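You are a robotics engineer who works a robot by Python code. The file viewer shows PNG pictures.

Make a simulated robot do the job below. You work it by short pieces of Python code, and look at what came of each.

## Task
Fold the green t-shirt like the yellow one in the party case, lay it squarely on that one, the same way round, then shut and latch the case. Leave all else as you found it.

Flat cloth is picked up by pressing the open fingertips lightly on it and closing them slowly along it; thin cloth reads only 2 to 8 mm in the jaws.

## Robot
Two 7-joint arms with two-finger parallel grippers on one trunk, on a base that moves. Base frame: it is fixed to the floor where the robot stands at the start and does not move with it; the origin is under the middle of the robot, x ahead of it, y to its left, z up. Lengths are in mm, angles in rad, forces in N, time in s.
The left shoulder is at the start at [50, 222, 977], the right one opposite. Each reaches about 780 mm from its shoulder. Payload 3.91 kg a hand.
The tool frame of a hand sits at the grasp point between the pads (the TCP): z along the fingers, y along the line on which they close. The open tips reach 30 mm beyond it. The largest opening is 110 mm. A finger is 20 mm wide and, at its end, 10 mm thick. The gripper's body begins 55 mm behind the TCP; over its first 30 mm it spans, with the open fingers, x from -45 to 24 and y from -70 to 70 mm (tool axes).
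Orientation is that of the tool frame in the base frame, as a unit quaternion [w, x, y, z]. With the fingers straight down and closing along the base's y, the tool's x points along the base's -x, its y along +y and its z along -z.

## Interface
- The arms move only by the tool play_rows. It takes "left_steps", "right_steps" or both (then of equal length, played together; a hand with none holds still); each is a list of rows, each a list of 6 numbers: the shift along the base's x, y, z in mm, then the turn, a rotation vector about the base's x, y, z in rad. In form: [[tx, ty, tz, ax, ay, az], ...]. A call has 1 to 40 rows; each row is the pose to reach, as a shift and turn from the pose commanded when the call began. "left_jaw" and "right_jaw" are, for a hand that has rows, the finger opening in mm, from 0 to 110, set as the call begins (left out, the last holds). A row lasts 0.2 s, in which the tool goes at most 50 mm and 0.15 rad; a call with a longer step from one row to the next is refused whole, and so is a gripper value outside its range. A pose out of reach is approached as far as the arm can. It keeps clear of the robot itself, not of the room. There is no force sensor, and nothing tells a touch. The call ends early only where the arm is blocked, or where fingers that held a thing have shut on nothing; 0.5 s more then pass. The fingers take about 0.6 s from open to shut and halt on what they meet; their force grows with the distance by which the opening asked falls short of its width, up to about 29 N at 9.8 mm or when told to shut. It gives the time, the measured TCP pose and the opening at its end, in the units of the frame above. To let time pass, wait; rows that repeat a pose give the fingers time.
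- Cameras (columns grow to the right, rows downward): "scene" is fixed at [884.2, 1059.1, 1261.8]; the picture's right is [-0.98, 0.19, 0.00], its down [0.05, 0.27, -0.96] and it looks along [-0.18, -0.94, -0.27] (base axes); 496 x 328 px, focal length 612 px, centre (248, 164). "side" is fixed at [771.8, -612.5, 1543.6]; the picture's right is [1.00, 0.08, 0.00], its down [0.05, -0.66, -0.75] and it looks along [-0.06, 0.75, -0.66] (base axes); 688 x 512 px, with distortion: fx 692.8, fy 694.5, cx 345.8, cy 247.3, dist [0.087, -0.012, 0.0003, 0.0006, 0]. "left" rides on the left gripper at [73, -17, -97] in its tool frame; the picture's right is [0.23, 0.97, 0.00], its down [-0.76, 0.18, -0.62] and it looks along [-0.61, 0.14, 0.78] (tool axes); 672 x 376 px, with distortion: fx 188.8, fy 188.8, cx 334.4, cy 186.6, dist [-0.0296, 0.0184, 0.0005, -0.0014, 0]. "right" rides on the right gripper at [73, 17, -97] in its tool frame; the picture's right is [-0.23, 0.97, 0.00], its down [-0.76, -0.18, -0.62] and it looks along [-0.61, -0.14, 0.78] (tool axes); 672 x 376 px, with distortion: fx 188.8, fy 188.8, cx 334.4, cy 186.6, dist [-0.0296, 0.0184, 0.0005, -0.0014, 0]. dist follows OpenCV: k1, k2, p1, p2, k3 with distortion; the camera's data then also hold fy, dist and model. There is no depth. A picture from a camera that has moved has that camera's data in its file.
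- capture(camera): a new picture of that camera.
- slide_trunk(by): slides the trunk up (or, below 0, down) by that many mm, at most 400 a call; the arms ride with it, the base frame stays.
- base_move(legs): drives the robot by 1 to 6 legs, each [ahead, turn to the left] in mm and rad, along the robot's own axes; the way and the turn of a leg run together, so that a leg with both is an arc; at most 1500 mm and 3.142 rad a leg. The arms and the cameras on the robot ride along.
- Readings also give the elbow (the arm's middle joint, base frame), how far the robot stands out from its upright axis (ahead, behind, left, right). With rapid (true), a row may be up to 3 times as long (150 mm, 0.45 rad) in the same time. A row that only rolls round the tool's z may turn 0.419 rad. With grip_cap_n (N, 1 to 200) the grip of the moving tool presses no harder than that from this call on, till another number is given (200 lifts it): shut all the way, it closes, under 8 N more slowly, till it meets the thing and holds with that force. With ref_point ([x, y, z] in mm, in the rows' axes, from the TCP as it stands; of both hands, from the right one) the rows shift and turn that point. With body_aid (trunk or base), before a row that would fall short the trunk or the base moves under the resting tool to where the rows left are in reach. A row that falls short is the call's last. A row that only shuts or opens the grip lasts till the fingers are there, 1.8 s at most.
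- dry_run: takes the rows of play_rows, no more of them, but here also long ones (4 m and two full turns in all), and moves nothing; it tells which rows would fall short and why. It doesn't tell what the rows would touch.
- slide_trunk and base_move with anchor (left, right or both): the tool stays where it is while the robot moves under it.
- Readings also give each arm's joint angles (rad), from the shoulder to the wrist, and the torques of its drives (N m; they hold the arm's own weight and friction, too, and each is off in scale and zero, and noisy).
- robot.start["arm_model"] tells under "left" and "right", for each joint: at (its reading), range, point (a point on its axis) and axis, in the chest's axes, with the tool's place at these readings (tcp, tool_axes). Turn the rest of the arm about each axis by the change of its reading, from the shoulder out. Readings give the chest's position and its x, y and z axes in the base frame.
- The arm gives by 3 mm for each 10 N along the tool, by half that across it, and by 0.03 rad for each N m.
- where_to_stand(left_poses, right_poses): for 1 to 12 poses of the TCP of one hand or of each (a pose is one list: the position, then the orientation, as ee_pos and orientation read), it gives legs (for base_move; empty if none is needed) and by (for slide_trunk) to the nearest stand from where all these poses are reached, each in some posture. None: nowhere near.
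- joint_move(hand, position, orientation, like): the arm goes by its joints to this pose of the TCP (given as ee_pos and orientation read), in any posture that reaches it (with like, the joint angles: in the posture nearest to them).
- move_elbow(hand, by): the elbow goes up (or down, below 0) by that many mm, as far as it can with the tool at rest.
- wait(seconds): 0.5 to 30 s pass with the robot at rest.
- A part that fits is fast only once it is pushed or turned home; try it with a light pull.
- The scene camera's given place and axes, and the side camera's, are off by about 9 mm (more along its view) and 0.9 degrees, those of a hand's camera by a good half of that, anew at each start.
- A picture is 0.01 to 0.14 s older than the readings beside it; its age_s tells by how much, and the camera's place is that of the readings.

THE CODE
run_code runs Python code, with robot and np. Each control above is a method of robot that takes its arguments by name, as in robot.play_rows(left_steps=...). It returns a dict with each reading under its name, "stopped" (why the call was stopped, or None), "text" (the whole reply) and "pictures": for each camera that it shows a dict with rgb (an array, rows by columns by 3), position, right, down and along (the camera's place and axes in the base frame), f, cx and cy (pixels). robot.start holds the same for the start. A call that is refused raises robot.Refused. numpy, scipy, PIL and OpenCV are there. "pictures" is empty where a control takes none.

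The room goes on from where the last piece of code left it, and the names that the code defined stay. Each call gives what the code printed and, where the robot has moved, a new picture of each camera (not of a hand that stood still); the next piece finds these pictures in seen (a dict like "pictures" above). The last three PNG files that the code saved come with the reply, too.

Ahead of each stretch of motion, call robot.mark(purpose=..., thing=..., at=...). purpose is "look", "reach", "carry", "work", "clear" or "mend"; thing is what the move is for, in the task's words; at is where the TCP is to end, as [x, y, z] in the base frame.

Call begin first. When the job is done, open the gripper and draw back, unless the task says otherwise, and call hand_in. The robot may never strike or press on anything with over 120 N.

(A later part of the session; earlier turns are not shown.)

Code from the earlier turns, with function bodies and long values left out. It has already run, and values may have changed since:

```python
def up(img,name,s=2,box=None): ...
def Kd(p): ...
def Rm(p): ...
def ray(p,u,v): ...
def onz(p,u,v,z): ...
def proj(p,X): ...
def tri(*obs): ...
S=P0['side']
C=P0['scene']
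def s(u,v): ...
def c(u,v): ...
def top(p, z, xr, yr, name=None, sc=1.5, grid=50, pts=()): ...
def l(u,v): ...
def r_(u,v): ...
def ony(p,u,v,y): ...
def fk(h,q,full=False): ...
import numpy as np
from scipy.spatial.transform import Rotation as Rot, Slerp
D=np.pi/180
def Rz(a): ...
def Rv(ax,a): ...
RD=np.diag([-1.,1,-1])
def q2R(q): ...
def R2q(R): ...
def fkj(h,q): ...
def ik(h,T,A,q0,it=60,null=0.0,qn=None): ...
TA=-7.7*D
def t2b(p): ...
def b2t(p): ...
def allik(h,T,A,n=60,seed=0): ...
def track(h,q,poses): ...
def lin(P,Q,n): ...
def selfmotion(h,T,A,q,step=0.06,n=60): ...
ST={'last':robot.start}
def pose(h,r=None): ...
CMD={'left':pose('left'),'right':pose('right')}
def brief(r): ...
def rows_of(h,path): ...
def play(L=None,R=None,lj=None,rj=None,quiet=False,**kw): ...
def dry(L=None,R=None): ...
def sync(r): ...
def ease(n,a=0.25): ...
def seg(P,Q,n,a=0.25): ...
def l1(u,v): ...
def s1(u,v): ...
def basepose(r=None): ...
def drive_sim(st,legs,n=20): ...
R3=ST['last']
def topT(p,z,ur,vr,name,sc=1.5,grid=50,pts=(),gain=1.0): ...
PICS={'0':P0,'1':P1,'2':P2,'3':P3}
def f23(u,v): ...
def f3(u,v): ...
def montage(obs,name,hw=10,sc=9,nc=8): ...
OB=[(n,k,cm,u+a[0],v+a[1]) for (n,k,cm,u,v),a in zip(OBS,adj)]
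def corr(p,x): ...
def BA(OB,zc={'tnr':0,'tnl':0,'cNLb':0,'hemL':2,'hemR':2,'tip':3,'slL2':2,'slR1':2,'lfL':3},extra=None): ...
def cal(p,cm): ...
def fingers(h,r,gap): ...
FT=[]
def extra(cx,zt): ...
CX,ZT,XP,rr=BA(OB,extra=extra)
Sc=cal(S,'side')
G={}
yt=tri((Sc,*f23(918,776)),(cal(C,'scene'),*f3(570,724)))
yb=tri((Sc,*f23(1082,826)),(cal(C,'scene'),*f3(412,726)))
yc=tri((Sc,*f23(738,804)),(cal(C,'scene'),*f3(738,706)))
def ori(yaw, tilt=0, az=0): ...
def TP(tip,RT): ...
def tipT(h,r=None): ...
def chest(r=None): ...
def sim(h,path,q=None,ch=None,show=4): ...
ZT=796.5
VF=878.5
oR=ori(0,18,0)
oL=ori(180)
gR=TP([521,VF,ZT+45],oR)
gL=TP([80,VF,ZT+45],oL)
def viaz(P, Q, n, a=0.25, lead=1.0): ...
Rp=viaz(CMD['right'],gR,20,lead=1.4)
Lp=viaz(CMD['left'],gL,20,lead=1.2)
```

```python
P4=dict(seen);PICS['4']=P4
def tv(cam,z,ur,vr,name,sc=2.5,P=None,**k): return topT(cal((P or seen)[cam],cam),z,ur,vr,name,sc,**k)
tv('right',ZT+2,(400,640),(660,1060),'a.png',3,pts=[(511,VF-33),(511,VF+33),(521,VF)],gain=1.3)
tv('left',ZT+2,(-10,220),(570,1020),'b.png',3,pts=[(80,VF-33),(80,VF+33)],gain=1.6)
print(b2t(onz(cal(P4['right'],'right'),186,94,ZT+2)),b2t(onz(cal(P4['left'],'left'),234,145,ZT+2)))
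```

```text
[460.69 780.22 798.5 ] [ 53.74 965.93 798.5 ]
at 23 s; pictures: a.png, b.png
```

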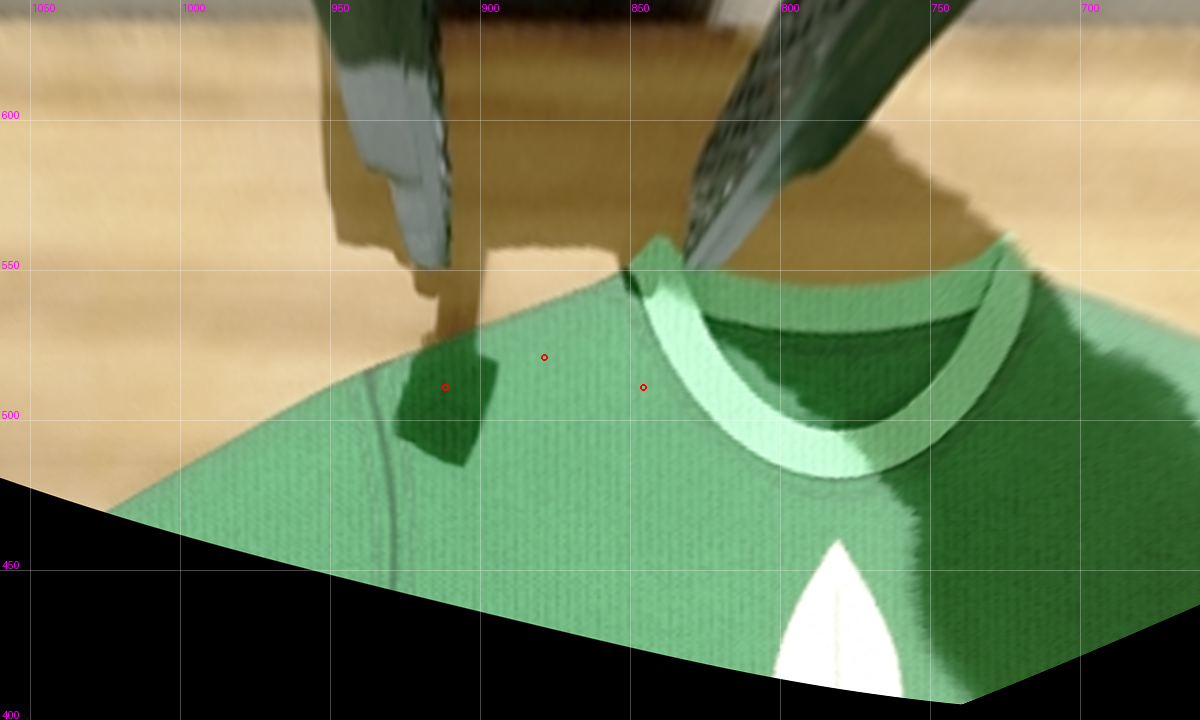

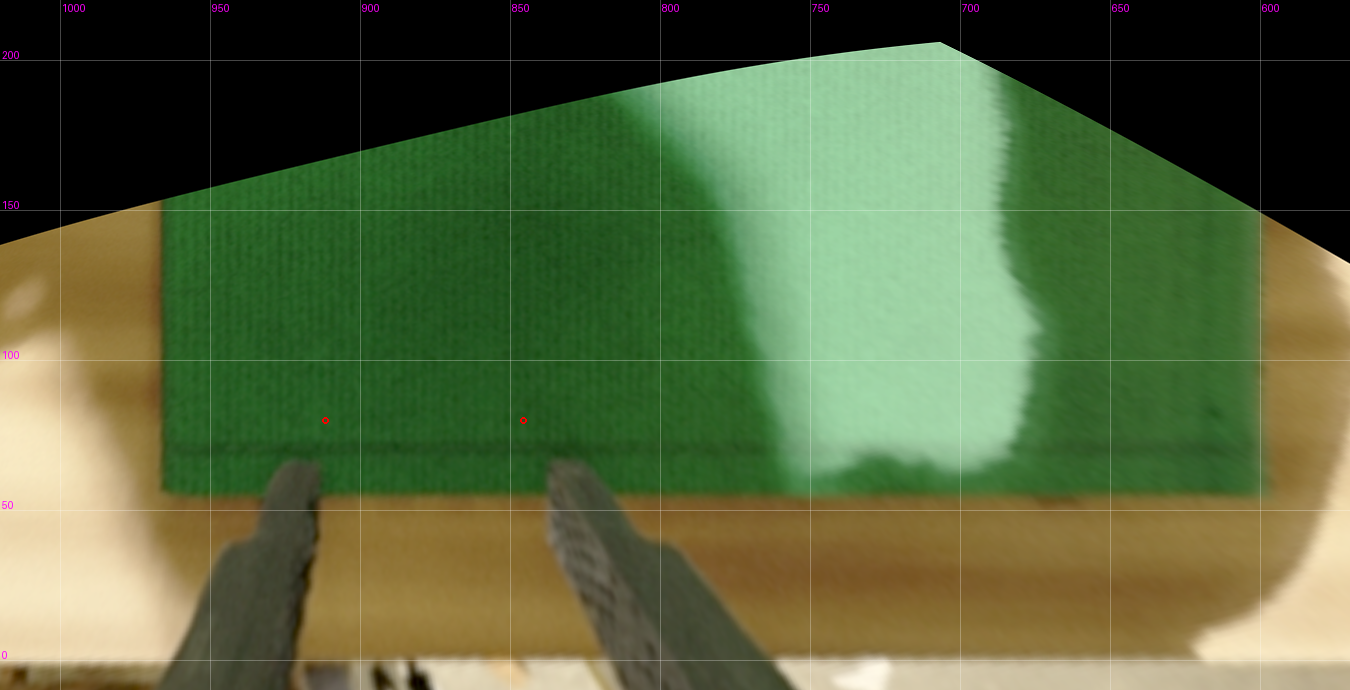

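```python
def force(h,r,r0):
    # rough tool force from the change of the joint torques (N, table frame)
    q=np.array(r[h+'_joint angles']);J=fkj(h,q)[3][:3]/1000.
    dt=np.array(r[h+'_joint torques'])-np.array(r0[h+'_joint torques'])
    f=-np.linalg.lstsq(J.T,dt,rcond=None)[0]
    return Rz(-TA)@chest(r)[1]@f
UL,UR=76,520
r0=play(seg(CMD['left'],TP([UL,VF,ZT+9],oL),4),seg(CMD['right'],TP([UR,VF,ZT+12],oR),4),quiet=True)
print(9,tipT('left')-[UL,VF,ZT+9],tipT('right')-[UR,VF,ZT+12])
for dz in (4,1.5,-1):
    r=play([TP([UL,VF,ZT+dz],oL)],[TP([UR,VF,ZT+3+dz],oR)],quiet=True)
    eL=tipT('left')-[UL,VF,ZT+dz];eR=tipT('right')-[UR,VF,ZT+3+dz]
    print(dz,eL,eR,force('left',r,r0),force('right',r,r0),r['t'])
    if max(eL[2],eR[2])>1.6: break
```

```text
9 [ 0.19 -0.13 -0.3 ] [-0.22 -0.02 -0.19]
4 [ 0.37 -0.21  2.2 ] [-0.17 -0.02  1.72] [-0.94  1.77  4.67] [-1.36 -1.98  4.46] 25.1
at 25 s; pictures: scene, right, left, side
```

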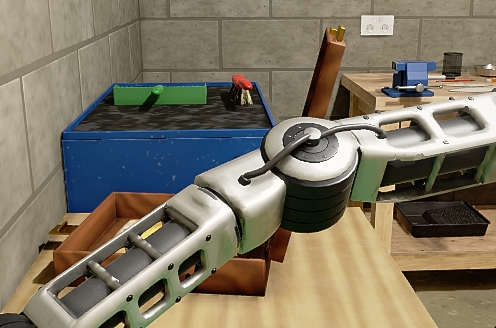

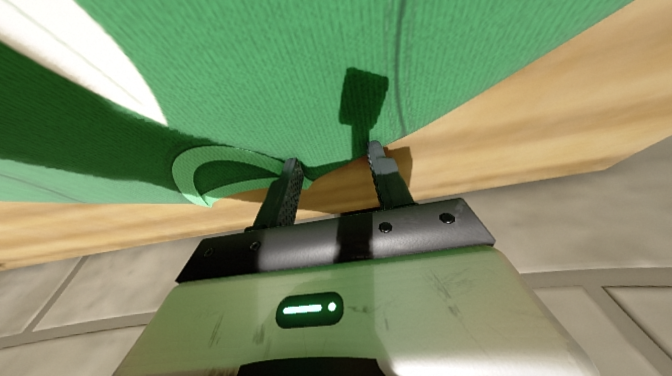

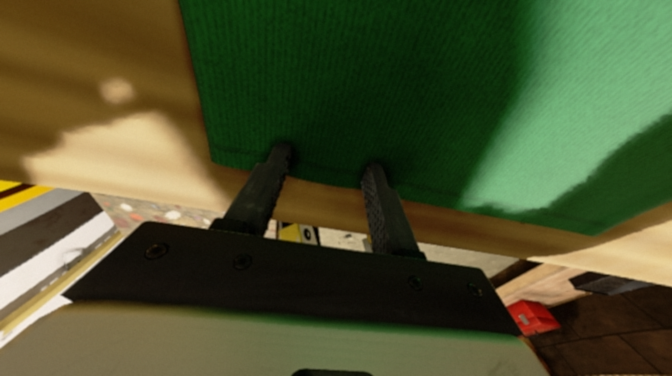

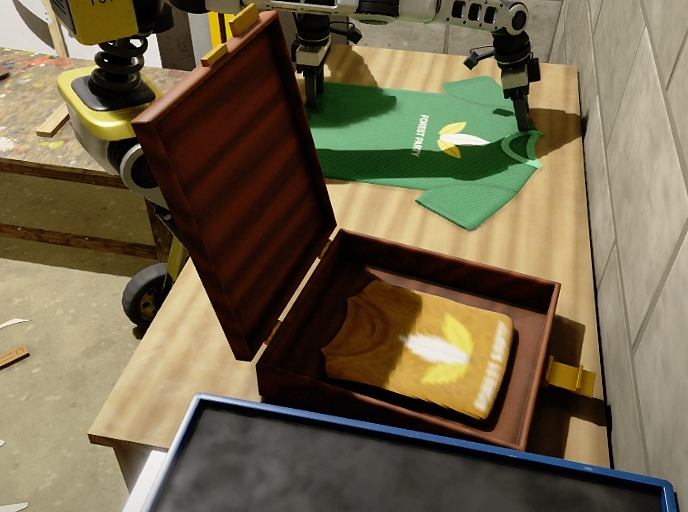

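```python
robot.mark(purpose='work',thing='green t-shirt',at=[float(x) for x in CMD['right'][0]])
def close_slow(gaps,hands=('left','right')):
    for g in gaps:
        r=play([CMD['left']] if 'left' in hands else None,[CMD['right']] if 'right' in hands else None,lj=g if 'left' in hands else None,rj=g if 'right' in hands else None,quiet=True)
        print(g,r['t'],r['left_finger_gap'],r['right_finger_gap'],tipT('left'),tipT('right'))
    return r
r=close_slow([47,38,29,20,12,0])
for h in ('left','right'):
    p=robot.capture(camera=h)['pictures'][h]
    up((255*(p['rgb']/255.)**.65),h+'.png',4,(180,40,500,260))
```

```text
47 25.6 46.9 46.2 [ 76.31 877.98 802.7 ] [519.65 878.76 805.14]
38 30.8 37.0 38.0 [ 76.39 877.78 802.8 ] [519.54 878.66 805.07]
29 31.4 29.0 28.1 [ 76.52 878.04 802.8 ] [519.31 878.83 805.07]
20 36.6 19.1 20.5 [ 75.89 877.91 802.9 ] [520.18 878.83 805.09]
12 37.4 9.6 9.6 [ 76.23 877.8  802.9 ] [519.72 878.92 805.1 ]
0 38.4 4.0 4.6 [ 76.38 877.64 802.9 ] [519.48 878.78 805.15]
at 38 s; pictures: scene, right, left, side, left.png, right.png
```

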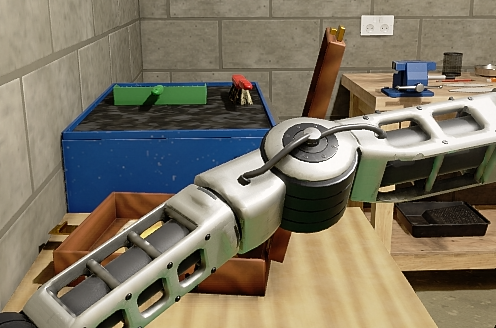

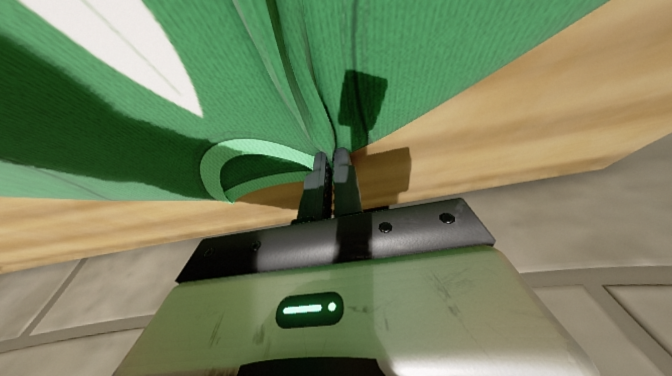

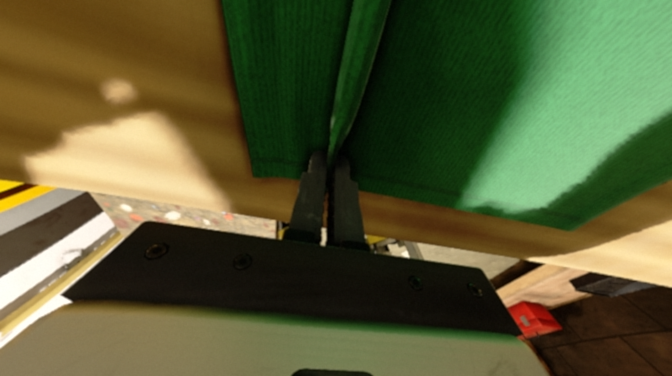

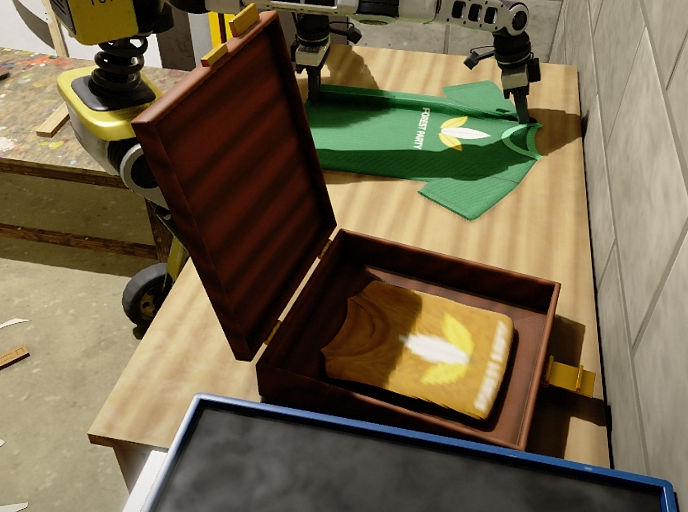

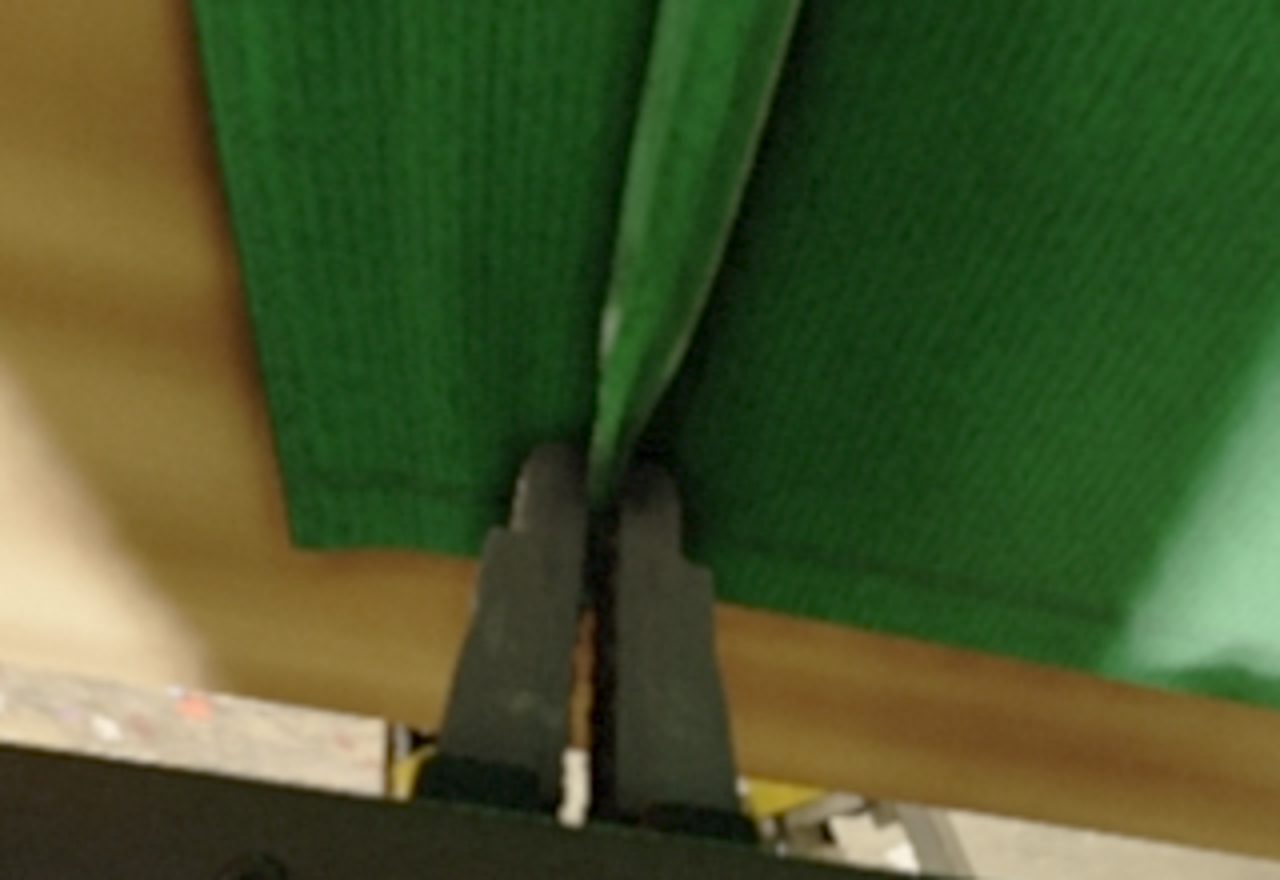

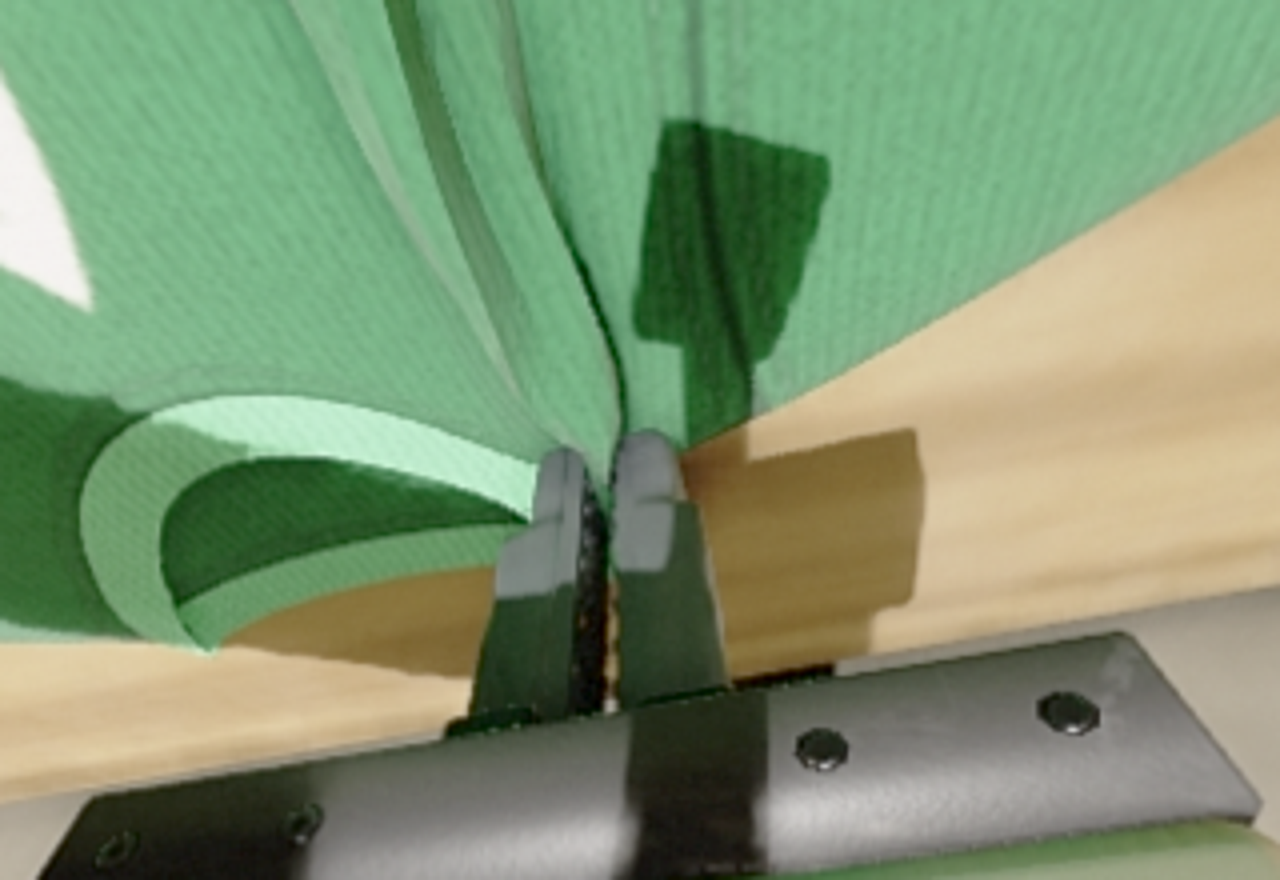

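```python
def sstep(x,a=0,b=1):
    x=np.clip((x-a)/(b-a),0,1); return x*x*(3-2*x)
SEP=444.
def line_pose(c,phi,z,tilt,sep=SEP):
    # phi: azimuth from hem hand (left) to shoulder hand (right); tilt: fingers lean toward the flap side
    Rr=Rz(phi*D)@Rv([1,0,0],tilt*D); d=np.array([np.cos(phi*D),np.sin(phi*D),0])
    cc=np.array([c[0],c[1],z])
    return TP(cc-d*sep/2,Rr@oL),TP(cc+d*sep/2+[0,0,2.5],Rr@oR)
bu,bv,bth=basepose()
def r2t(x,y,b=None):
    u,v,th=b or basepose(); return np.array([u+x*np.cos(th)-y*np.sin(th),v+x*np.sin(th)+y*np.cos(th)])
c0=np.array([298,VF]);c1=r2t(470,40);ph1=bth/D-90
N=30;Lp=[];Rp=[]
for k in ease(N,0.15):
    z=803+(1190-803)*min(1,np.sin(min(k/0.85,1)*np.pi/2))
    w=sstep(k,0.22,1.0)
    a,b=line_pose(c0+(c1-c0)*w,ph1*w,z,30*sstep(k,0.3,1))
    Lp.append(a);Rp.append(b)
print(line_pose(c1,ph1,1190,30)[0][1][:,2],c1)
sim('left',Lp,show=3);sim('right',Rp,show=3);dry(Lp,Rp)
print(max(np.linalg.norm(Lp[i+1][0]-Lp[i][0]) for i in range(N-1)),max(np.linalg.norm(Rp[i+1][0]-Rp[i][0]) for i in range(N-1)))
print([round(b2t(p[0])[2]-30) for p in Lp])
```

```text
[ 0.39  0.31 -0.87] [  44.38 1138.26]
l 0 e 0.0 0.0 q [ 1.63 -0.35 -1.97  1.39 -1.43  1.17  0.89] elb [-106. 1074. 1136.] wr [  76.  878. 1026.]
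l 3 e 0.0 0.0 q [ 1.72 -0.33 -1.88  1.43 -1.37  1.24  0.89] elb [-111. 1080. 1162.] wr [  76.  878. 1073.]
l 6 e 0.0 0.0 q [ 1.86 -0.29 -1.73  1.44 -1.26  1.38  0.87] elb [-121. 1084. 1203.] wr [  76.  878. 1154.]
l 9 e 0.0 0.0 q [ 1.97 -0.22 -1.6   1.44 -1.17  1.51  0.81] elb [-139. 1094. 1238.] wr [  68.  893. 1229.]
l 12 e 0.0 0.0 q [ 2.06 -0.02 -1.51  1.53 -1.11  1.66  0.65] elb [-181. 1131. 1268.] wr [  34.  941. 1295.]
l 15 e 0.0 0.0 q [ 2.13  0.22 -1.46  1.64 -1.13  1.8   0.39] elb [-244. 1173. 1285.] wr [ -17. 1005. 1346.]
l 18 e 0.0 0.0 q [ 2.16  0.49 -1.43  1.72 -1.25  1.89  0.02] elb [-315. 1208. 1280.] wr [ -77. 1076. 1378.]
l 21 e 0.0 0.0 q [ 2.15  0.72 -1.4   1.75 -1.4   1.88 -0.37] elb [-378. 1228. 1259.] wr [-134. 1144. 1389.]
l 24 e 0.0 0.0 q [ 2.12  0.89 -1.39  1.76 -1.5   1.81 -0.66] elb [-421. 1236. 1236.] wr [-177. 1196. 1384.]
l 27 e 0.0 0.0 q [ 2.11  0.94 -1.38  1.75 -1.53  1.77 -0.76] elb [-434. 1237. 1227.] wr [-191. 1214. 1381.]
l 29 e 0.0 0.0 q [ 2.11  0.94 -1.38  1.75 -1.53  1.76 -0.76] elb [-435. 1237. 1227.] wr [-191. 1214. 1381.]
r 0 e 0.0 0.0 q [ 1.51  0.65 -2.05  0.59 -1.39  1.02 -2.35] elb [ 228.  717. 1102.] wr [ 452.  878. 1018.]
r 3 e 0.0 0.0 q [ 1.62  0.69 -2.06  0.69 -1.42  1.09 -2.32] elb [ 232.  704. 1129.] wr [ 452.  878. 1064.]
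r 6 e 0.0 0.0 q [ 1.79  0.71 -2.06  0.72 -1.43  1.24 -2.34] elb [ 230.  695. 1168.] wr [ 452.  878. 1146.]
r 9 e 0.0 0.0 q [ 1.92  0.68 -2.06  0.7  -1.42  1.39 -2.34] elb [ 223.  698. 1201.] wr [ 444.  883. 1221.]
r 12 e 0.0 0.0 q [ 2.08  0.69 -2.06  0.84 -1.43  1.52 -2.13] elb [ 213.  686. 1236.] wr [ 407.  893. 1287.]
r 15 e 0.0 0.0 q [ 2.24  0.72 -2.04  1.09 -1.42  1.6  -1.77] elb [ 202.  662. 1265.] wr [ 345.  902. 1337.]
r 18 e 0.0 0.0 q [ 2.37  0.73 -2.01  1.35 -1.41  1.63 -1.34] elb [ 188.  647. 1288.] wr [ 262.  914. 1370.]
r 21 e 0.0 0.0 q [ 2.46  0.67 -1.98  1.55 -1.39  1.65 -0.92] elb [ 172.  651. 1312.] wr [ 175.  931. 1382.]
r 24 e 0.0 0.0 q [ 2.5   0.57 -1.96  1.67 -1.38  1.66 -0.6 ] elb [ 154.  667. 1331.] wr [ 107.  948. 1377.]
r 27 e 0.0 0.0 q [ 2.52  0.53 -1.95  1.7  -1.37  1.66 -0.49] elb [ 146.  676. 1339.] wr [  82.  956. 1374.]
r 29 e 0.0 0.0 q [ 2.52  0.53 -1.95  1.7  -1.37  1.66 -0.49] elb [ 146.  677. 1339.] wr [  82.  956. 1374.]
dry: every row is in reach
36.75285546934013 28.06730599194034
[806, 815, 831, 853, 880, 907, 934, 960, 985, 1009, 1033, 1054, 1075, 1094, 1112, 1128, 1142, 1154, 1164, 1173, 1179, 1184, 1186, 1187, 1186, 1186, 1186, 1186, 1186, 1186]
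at 38 s; pictures: scene, side
```

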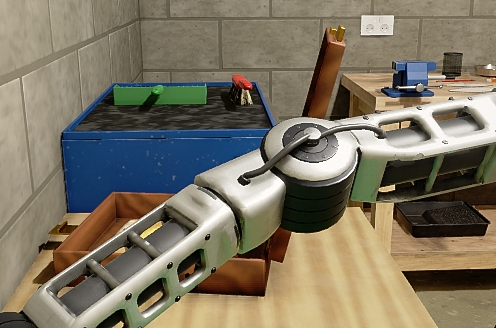

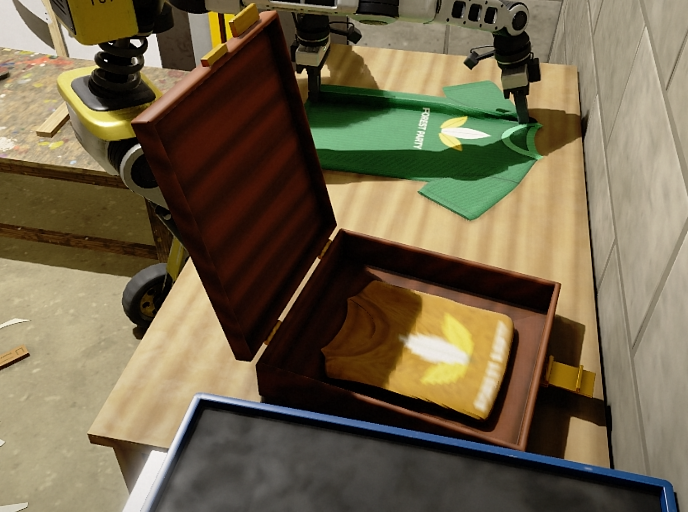

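```python
robot.mark(purpose='work',thing='green t-shirt',at=[float(x) for x in Rp[-1][0]])
r=play(Lp[:8],Rp[:8])
```

```text
t 40.6 stopped None base [265.0, 672.9, 0.664] chest [263.3, 670.7, 1126.5] out [650.0, 290.0, 290.0, 520.0]
  left tcp(T) [ 76.3 878.9 990.4] gap 4.0 elbow(T) [-124. 1084. 1214.] q [ 1.9  -0.28 -1.68  1.43 -1.23  1.43  0.86] tq [ 7.89  1.59  4.43 -1.63  0.08  0.03  0.04]
  right tcp(T) [510.4 878.1 991.2] gap 4.6 elbow(T) [ 229.  694. 1177.] q [ 1.82  0.71 -2.03  0.71 -1.45  1.3  -2.35] tq [15.81 -1.53  2.92 -2.66 -0.28 -0.51  0.03]
at 41 s; pictures: scene, right, left, side
```

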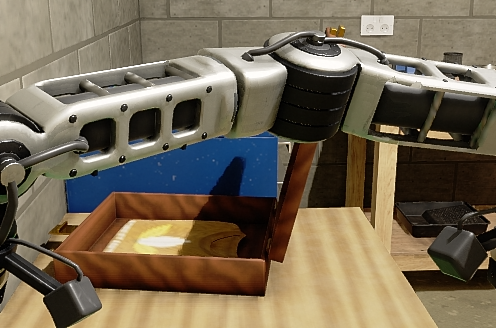

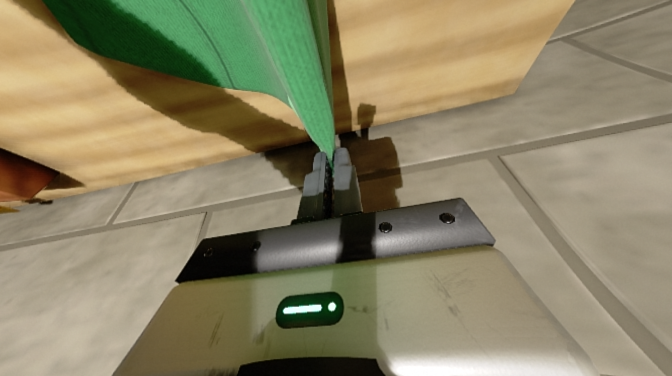

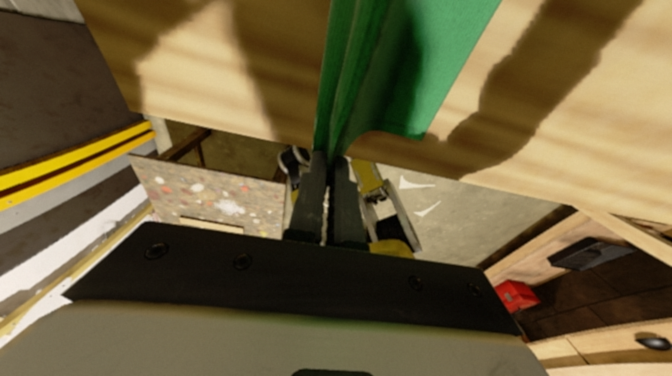

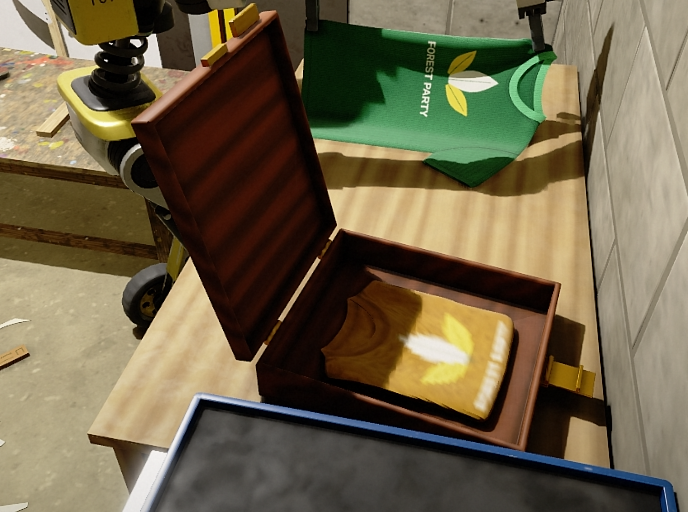

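```python
r=play(Lp[8:],Rp[8:])
```

```text
t 45.8 stopped None base [265.0, 672.9, 0.664] chest [263.4, 670.7, 1127.3] out [480.0, 290.0, 520.0, 420.0]
  left tcp(T) [-124.6 1282.5 1215.5] gap 4.0 elbow(T) [-446. 1227. 1247.] q [ 2.26  0.95 -1.58  1.75 -1.46  1.67 -0.77] tq [ 6.95 -3.29  3.98 -2.73 -0.36 -0.24 -0.03]
  right tcp(T) [ 187.   979.7 1217. ] gap 4.6 elbow(T) [ 147.  677. 1339.] q [ 2.52  0.53 -1.95  1.71 -1.38  1.66 -0.48] tq [10.56 -0.8   3.84 -4.8  -0.63  0.03  0.11]
at 46 s; pictures: scene, right, left, side
```

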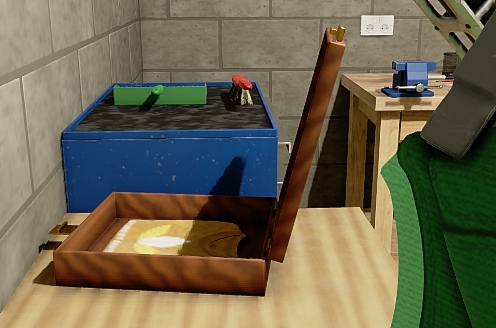

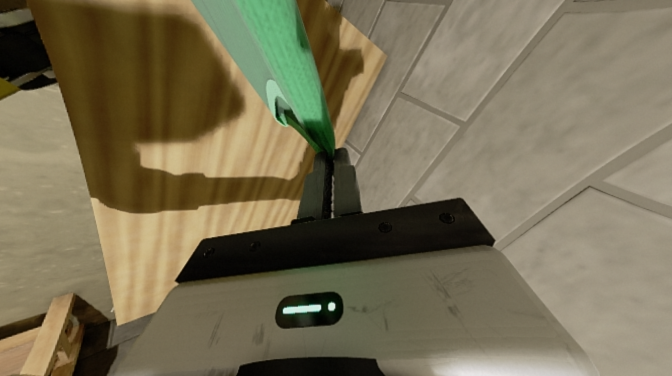

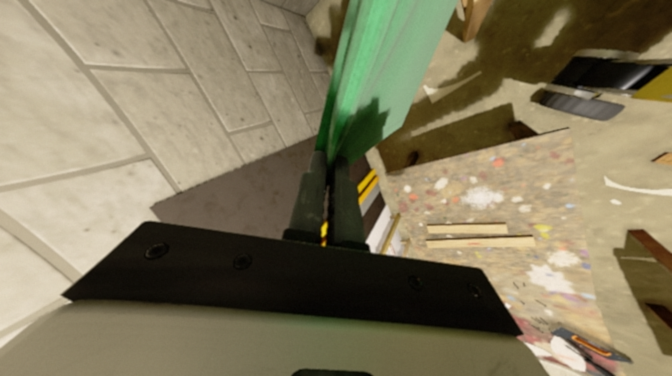

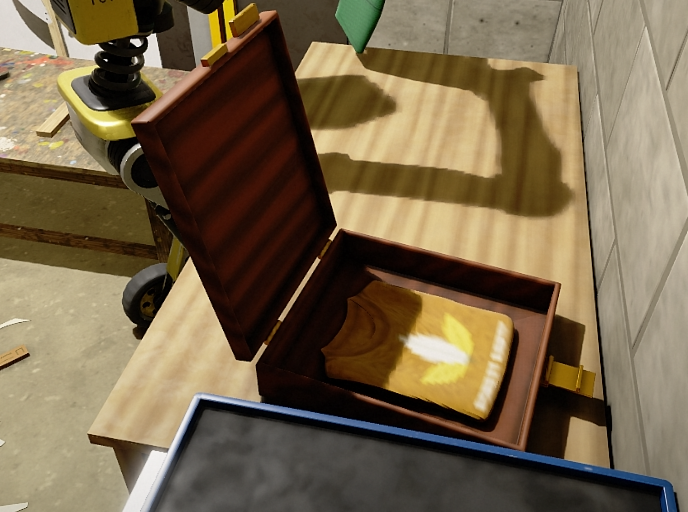

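```python
legs=[[-100,-0.3],[70,-0.4],[45,0]]
print(drive_sim(basepose(),legs)[-1])
robot.mark(purpose='carry',thing='green t-shirt',at=[float(x) for x in t2b([260,640,1217])])
r=robot.base_move(legs=legs);sync(r);print(basepose(),tipT('left'),tipT('right'))
```

```text
(np.float64(-223.12882716143085), np.float64(738.4123213688882), 0.09839035240356295)
t 49.7 stopped None base [287.1, 632.5, -0.042] chest [289.8, 630.7, 1127.3] out [480.0, 290.0, 520.0, 420.0]
  left tcp(T) [ 208.9 1035.9 1216.5] gap 4.0 elbow(T) [ -70. 1204. 1247.] q [ 2.26  0.95 -1.58  1.75 -1.45  1.67 -0.77] tq [ 7.1  -3.07  4.18 -2.43 -0.34 -0.21 -0.01]
  right tcp(T) [ 246.8  602.7 1217.4] gap 4.6 elbow(T) [  19.  400. 1339.] q [ 2.52  0.53 -1.95  1.7  -1.38  1.66 -0.48] tq [10.55 -0.88  3.71 -4.24 -0.67  0.01  0.14]
(np.float64(-227.6522620544238), np.float64(736.6398764535518), 0.09239035240356336) [ 223.83 1037.23 1190.52] [ 261.75  594.6  1192.7 ]
at 50 s; pictures: scene, right, left, side
```

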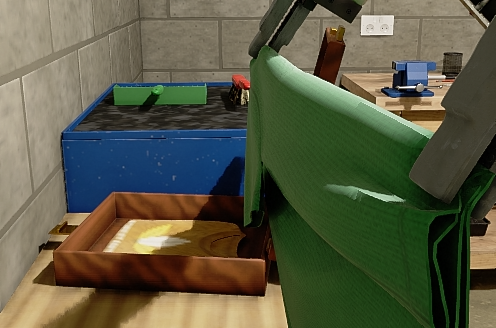

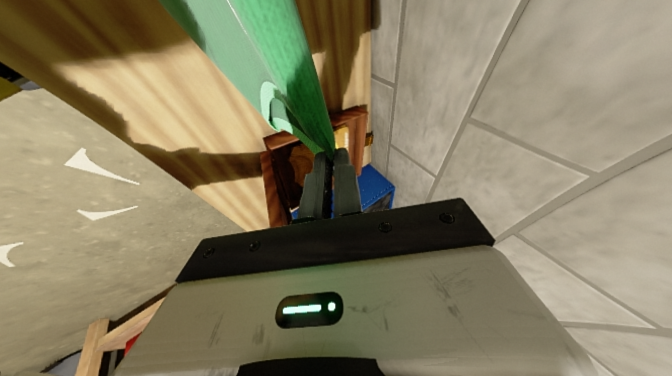

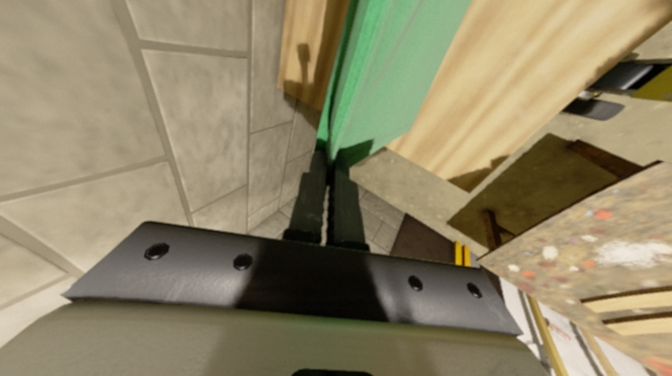

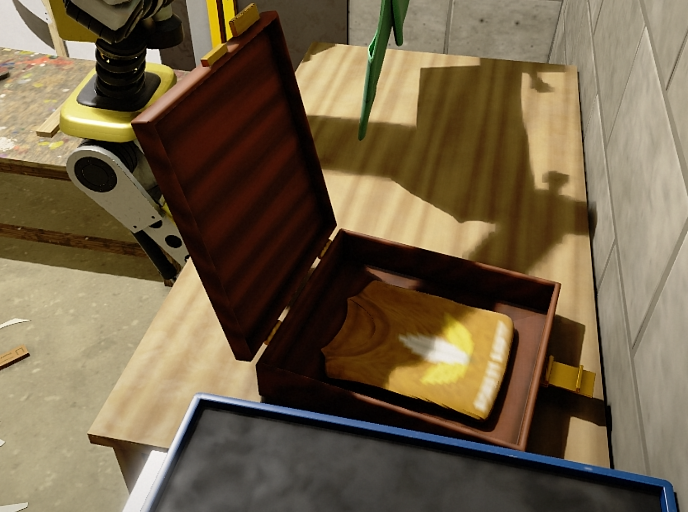

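```python
P5=dict(seen)
def onv(p,u,v,vv):
    o,r=ray(p,u,v);o=b2t(o);r=Rz(-TA)@r;return o+r*(vv-o[1])/r[1]
print([onv(cal(P5['side'],'side'),361,140,vv) for vv in (650,680,710)])
# obstacle model (table frame): lid as a box
cNL,cFL,cFR=[b2t(XP[n]) for n in('cNL','cFL','cFR')]
cu=(cFL-cNL);cu[2]=0;CLEN=np.linalg.norm(cu);cu/=CLEN;cv=np.array([-cu[1],cu[0],0]);CW=(cFL-cFR)@cv
print('case',CLEN,CW,np.arctan2(cu[1],cu[0])/D)
CO=cNL-cv*CW/2;CO[2]=0   # middle of hinge edge
def t2c(p): p=np.array(p,float)-CO; return np.array([p@cu,p@cv,p[2]])
def c2t(p): return CO+cu*p[0]+cv*p[1]+np.array([0,0,p[2]])
print('lidL in case frame',t2c(b2t(XP['lidL'])))
LA=np.arctan2(1190-860,t2c(b2t(XP['lidL']))[0]);print('lid angle',LA/D)
def boxd(p,lo,hi): return np.linalg.norm(np.maximum(0,np.maximum(np.array(lo)-p,p-np.array(hi))))
def lid_d(pT,ang=None):
    a=LA if ang is None else ang
    p=t2c(pT)-[0,0,860];q=np.array([p[0]*np.cos(a)+p[2]*np.sin(a),p[1],-p[0]*np.sin(a)+p[2]*np.cos(a)])
    return min(boxd(q,[0,-CW/2,0],[342,CW/2,30]),boxd(q,[340,-25,0],[368,130,28]))
def cart_d(pT): return boxd(np.array(pT),[140,-700,0],[640,-29,968])
def arm_clear(W,fn=lid_d):
    best=1e9
    for a,b,rad in ((W[1],W[3],52),(W[3],W[3],62),(W[3],W[5],48),(W[5],W[6],52)):
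        for k in np.linspace(0,1,12): best=min(best,fn(a+(b-a)*k)-rad)
    return best
from scipy.interpolate import PchipInterpolator
def through(keys,n,a=0.15,w=None):
    K=np.array(keys,float);w=np.ones(K.shape[1]) if w is None else np.array(w)
    s_=np.r_[0,np.cumsum(np.linalg.norm(np.diff(K,axis=0)*w,axis=1))];s_/=s_[-1]
    f=PchipInterpolator(s_,K,axis=0);return f(ease(n,a))
tl,tr=tipT('left'),tipT('right');cc=(tl+tr)/2;phi=np.arctan2(*(tr-tl)[[1,0]])/D;print(cc,phi)
keys1=[[cc[0],cc[1],phi,1190,30],[400,808,-88,1188,38],[530,800,-90,1180,46]]
keys2=[keys1[-1],[470,800,-90,1115,44],[300,800,-90,950,35],[170,800,-90,838,26],[108,800,-90,815,22]]
def mk(K):
    o=[line_pose(k[:2],k[2],k[3],k[4]) for k in K];return [a for a,b in o],[b for a,b in o]
L1p,R1p=mk(through(keys1,16,0.4));L2p,R2p=mk(through(keys2,24,0.15))
sim('left',L1p+L2p,show=5);o=sim('right',R1p+R2p,show=5);print([round(arm_clear(W)) for q,W in o]);dry(L1p+L2p,R1p+R2p);
up(P5['scene']['rgb'],'a.png',3)
```

```text
[array([221.72, 650.  , 854.89]), array([216.24, 680.  , 835.76]), array([210.75, 710.  , 816.63])]
case 339.53817589677743 292.70592319309014 -9.200099210502245
lidL in case frame [ -85.69  148.17 1188.4 ]
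lid angle 104.5562711237944
[ 242.79  815.92 1191.61] -85.10361818033914
l 0 e 0.0 0.0 q [ 2.25  0.95 -1.58  1.75 -1.46  1.67 -0.77] elb [ -69. 1204. 1247.] wr [ 116. 1028. 1380.]
l 5 e 0.0 0.0 q [ 2.16  0.78 -1.61  1.47 -1.56  1.51 -0.92] elb [ -26. 1173. 1251.] wr [ 191. 1027. 1372.]
l 10 e 0.1 0.0 q [ 1.98  0.37 -1.6   0.7  -1.6   1.23 -1.3 ] elb [  57. 1073. 1241.] wr [ 321. 1024. 1347.]
l 12 e 3.3 0.006 q [ 1.93  0.13 -1.54  0.23 -1.58  1.15 -1.55] elb [  80. 1005. 1233.] wr [ 349. 1022. 1336.]
l 13 e 9.7 0.018 q [ 1.91  0.13 -1.49  0.23 -1.63  1.12 -1.55] elb [  82. 1004. 1229.] wr [ 352. 1021. 1329.]
l 14 e 13.6 0.026 q [ 1.91  0.13 -1.57  0.23 -1.55  1.09 -1.56] elb [  82. 1004. 1228.] wr [ 354. 1021. 1325.]
l 15 e 15.0 0.028 q [ 1.91  0.13 -1.57  0.23 -1.55  1.08 -1.56] elb [  83. 1004. 1227.] wr [ 354. 1021. 1324.]
l 16 e 12.5 0.023 q [ 1.9   0.13 -1.51  0.23 -1.61  1.09 -1.55] elb [  83. 1004. 1226.] wr [ 355. 1020. 1323.]
l 17 e 5.5 0.01 q [ 1.89  0.13 -1.48  0.23 -1.64  1.1  -1.56] elb [  84. 1005. 1224.] wr [ 356. 1021. 1319.]
l 20 e 0.1 0.0 q [ 1.85  0.51 -1.57  0.98 -1.75  1.11 -1.14] elb [  52. 1111. 1201.] wr [ 317. 1022. 1273.]
l 25 e 0.0 0.0 q [ 1.77  0.83 -1.66  1.6  -1.89  1.1  -0.8 ] elb [  -4. 1186. 1169.] wr [ 233. 1022. 1188.]
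l 30 e 0.0 0.0 q [ 1.67  1.05 -1.76  1.99 -2.05  1.1  -0.58] elb [ -53. 1223. 1140.] wr [ 151. 1022. 1107.]
l 35 e 0.0 0.0 q [ 1.52  1.21 -1.88  2.25 -2.24  1.09 -0.42] elb [ -98. 1243. 1114.] wr [  70. 1022. 1034.]
l 39 e 0.0 0.0 q [ 1.46  1.3  -1.94  2.39 -2.32  1.11 -0.38] elb [-126. 1251. 1110.] wr [  26. 1022. 1019.]
r 0 e 0.0 0.0 q [ 2.51  0.53 -1.95  1.7  -1.38  1.66 -0.49] elb [  19.  400. 1339.] wr [ 154.  654. 1374.]
r 5 e 0.0 0.0 q [ 2.41  0.45 -2.    1.46 -1.5   1.56 -0.58] elb [  46.  424. 1327.] wr [ 219.  651. 1365.]
r 10 e 0.0 0.0 q [ 2.17  0.22 -2.05  0.86 -1.63  1.34 -0.8 ] elb [  97.  492. 1286.] wr [ 334.  648. 1342.]
r 15 e 0.0 0.0 q [ 1.99  0.   -2.03  0.31 -1.62  1.24 -1.04] elb [ 118.  560. 1241.] wr [ 380.  646. 1328.]
r 20 e 0.0 0.0 q [ 2.14  0.32 -2.12  1.14 -1.73  1.24 -0.55] elb [ 100.  465. 1273.] wr [ 324.  646. 1268.]
r 25 e 0.0 0.0 q [ 2.17  0.47 -2.21  1.69 -1.84  1.28 -0.16] elb [  87.  418. 1271.] wr [ 240.  646. 1182.]
r 30 e 0.0 0.0 q [ 2.1   0.51 -2.28  2.05 -1.94  1.32  0.17] elb [  94.  408. 1250.] wr [ 157.  646. 1100.]
r 35 e 0.0 0.0 q [ 1.92  0.46 -2.35  2.28 -2.06  1.36  0.49] elb [ 117.  425. 1207.] wr [  75.  646. 1027.]
r 39 e 0.0 0.0 q [ 1.84  0.41 -2.35  2.39 -2.08  1.41  0.64] elb [ 126.  438. 1187.] wr [  30.  646. 1011.]
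[100, 98, 95, 91, 86, 79, 72, 67, 63, 62, 65, 71, 80, 88, 96, 101, 91, 76, 61, 45, 35, 28, 23, 18, 15, 11, 8, 4, -1, -6, -13, -20, -27, -33, -34, -32, -36, -35, -33, -32]
dry: left hand would fall short: row 13, 14, 15, 16, 17, 18 (row 13: the arm is stretched; short by 6.0 mm and 0.0 rad; another posture of the arm reaches the last pose; with body_aid the robot looks for a place from which the rows are in reach)
at 53 s; pictures: scene, side, a.png
```

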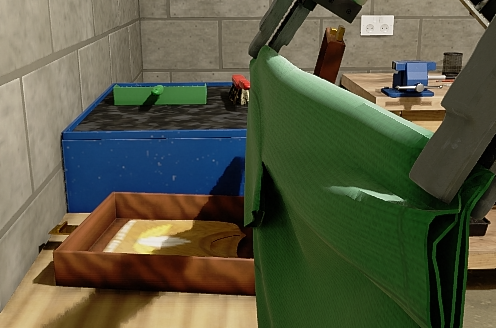

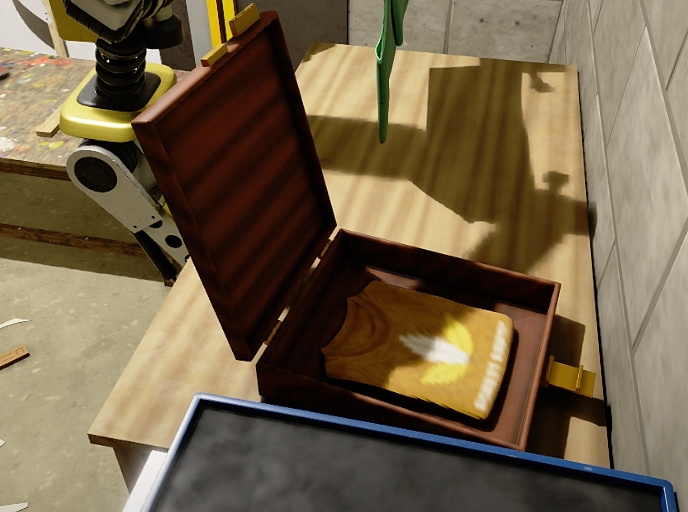

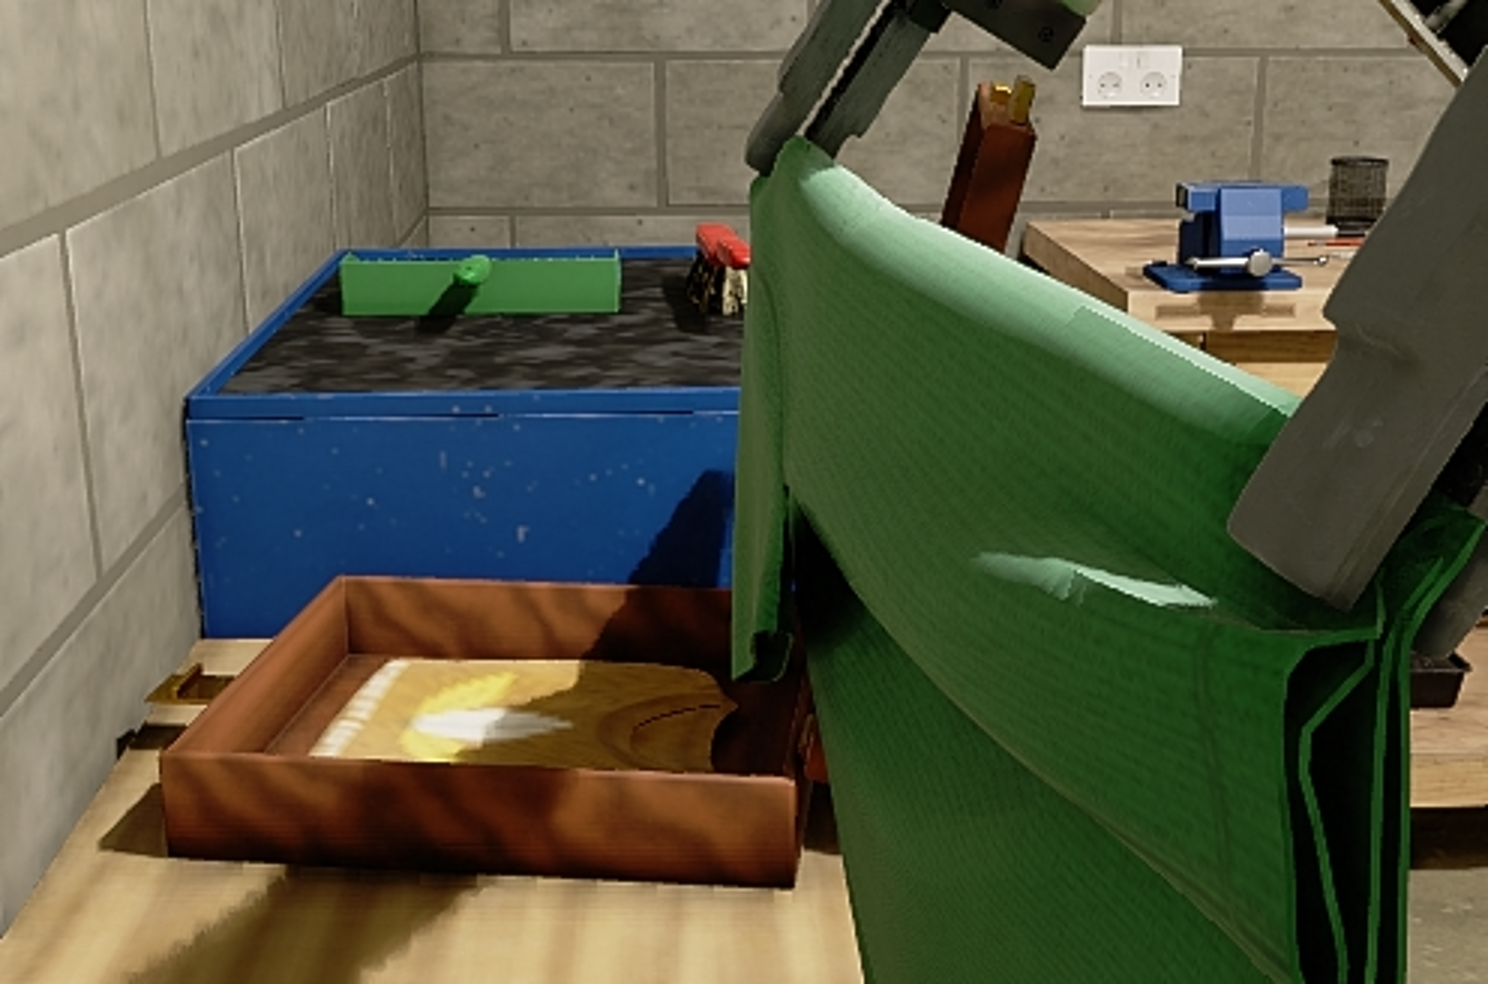

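```python
def swivels(h,P,q,ch=None,step=5,fn=lid_d):
    c0,Rc=ch or chest();T=Rc.T@(P[0]-c0);A=Rc.T@P[1]
    q,e,er,p=ik(h,T,A,q)
    for q3,el in selfmotion(h,T,A,q)[::step]:
        W=np.array([b2t(c0+Rc@x) for x in fkj(h,q3)[2]]);print('   ',q3,W[3].round(0),round(arm_clear(W,fn)))
qR=np.array(ST['last']['right_joint angles'])
for vc in (850,):
  for dz in (0,100):
    c_,Rc=chest();ch=(c_+[0,0,dz],Rc)
    keys1=[[cc[0],cc[1],phi,1190,30],[400,(816+vc)/2,-88,1186,38],[500,vc,-89,1175,46]]
    keys2=[keys1[-1],[450,vc,-89,1118,44],[300,vc,-89,968,35],[170,vc,-89,845,26],[108,vc,-89,815,22]]
    L1p,R1p=mk(through(keys1,16,0.4));L2p,R2p=mk(through(keys2,24,0.15))
    sim('left',L1p+L2p,show=0,ch=ch);o=sim('right',R1p+R2p,show=0,ch=ch);print(vc,dz,[round(arm_clear(W)) for q,W in o])
    for i in (28,39): print(i);swivels('right',(R1p+R2p)[i],o[i][0],ch)
```

```text
850 0 [100, 99, 96, 92, 88, 83, 78, 75, 74, 75, 79, 84, 91, 95, 98, 100, 96, 89, 78, 66, 58, 51, 45, 41, 37, 33, 29, 25, 22, 18, 15, 13, 13, 13, 12, 14, 17, 21, 24, 26]
28
    [ 1.38  0.5  -1.31  1.88 -2.36  1.96 -0.26] [ 122.  417. 1081.] -32
    [ 1.53  0.52 -1.49  1.88 -2.23  1.86 -0.16] [ 124.  411. 1118.] -45
    [ 1.69  0.52 -1.67  1.88 -2.12  1.74 -0.08] [ 122.  412. 1156.] -53
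    [ 1.84  0.5  -1.85  1.88 -2.01  1.62 -0.01] [ 118.  418. 1194.] -47
    [ 1.99  0.45 -2.03  1.88 -1.91  1.48  0.04] [ 110.  430. 1232.] -18
    [ 2.13  0.37 -2.2   1.88 -1.81  1.33  0.09] [  99.  449. 1269.] 22
    [ 2.26  0.26 -2.36  1.88 -1.7   1.17  0.12] [  84.  476. 1301.] 66
    [ 2.37  0.14 -2.51  1.88 -1.59  1.    0.13] [  66.  509. 1328.] 112
39
    [ 1.2   0.5  -1.71  2.28 -2.3   1.97  0.31] [ 106.  416. 1026.] -4
    [ 1.37  0.47 -1.86  2.28 -2.19  1.84  0.42] [ 122.  426. 1066.] -24
    [ 1.53  0.41 -2.01  2.28 -2.11  1.7   0.51] [ 133.  442. 1108.] -24
    [ 1.69  0.33 -2.16  2.28 -2.03  1.55  0.59] [ 138.  465. 1151.] -4
    [ 1.84  0.22 -2.29  2.28 -1.96  1.38  0.67] [ 135.  495. 1193.] 26
    [ 1.97  0.09 -2.4   2.28 -1.89  1.2   0.74] [ 125.  531. 1231.] 69
    [ 2.1  -0.06 -2.5   2.28 -1.84  1.01  0.8 ] [ 106.  572. 1262.] 121
850 100 [151, 150, 148, 146, 142, 138, 134, 129, 124, 120, 117, 116, 116, 116, 117, 117, 116, 113, 109, 104, 99, 95, 91, 87, 83, 78, 74, 69, 64, 59, 54, 49, 46, 45, 42, 40, 40, 41, 42, 43]
28
    [ 0.93  0.43 -1.1   1.84 -2.81  1.92 -0.44] [  82.  432. 1068.] 13
    [ 1.06  0.48 -1.26  1.84 -2.67  1.87 -0.31] [  96.  420. 1100.] -13
    [ 1.21  0.51 -1.44  1.84 -2.54  1.8  -0.19] [ 109.  414. 1135.] -34
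    [ 1.36  0.52 -1.62  1.84 -2.42  1.71 -0.08] [ 119.  414. 1171.] -52
    [ 1.52  0.5  -1.8   1.84 -2.31  1.61  0.02] [ 126.  419. 1208.] -36
    [ 1.67  0.45 -1.99  1.84 -2.2   1.5   0.12] [ 130.  431. 1246.] -10
    [ 1.81  0.38 -2.16  1.84 -2.1   1.37  0.2 ] [ 130.  449. 1283.] 29
    [ 1.94  0.28 -2.33  1.84 -2.    1.23  0.28] [ 126.  475. 1318.] 73
    [ 2.05  0.16 -2.48  1.84 -1.91  1.07  0.35] [ 117.  508. 1350.] 118
39
    [ 0.68  0.51 -1.49  2.06 -2.81  1.91 -0.01] [  26.  406. 1018.] 73
    [ 0.83  0.51 -1.66  2.06 -2.69  1.86  0.13] [  55.  409. 1045.] 39
    [ 0.99  0.49 -1.82  2.06 -2.57  1.79  0.26] [  81.  417. 1075.] 8
    [ 1.15  0.44 -1.99  2.06 -2.47  1.7   0.39] [ 104.  432. 1107.] -16
    [ 1.3   0.36 -2.15  2.06 -2.36  1.59  0.51] [ 123.  453. 1141.] -14
    [ 1.44  0.26 -2.29  2.06 -2.27  1.47  0.63] [ 137.  482. 1176.] 13
    [ 1.57  0.14 -2.43  2.06 -2.19  1.32  0.74] [ 143.  518. 1211.] 52
at 53 s; pictures: none, as the robot has not moved
```

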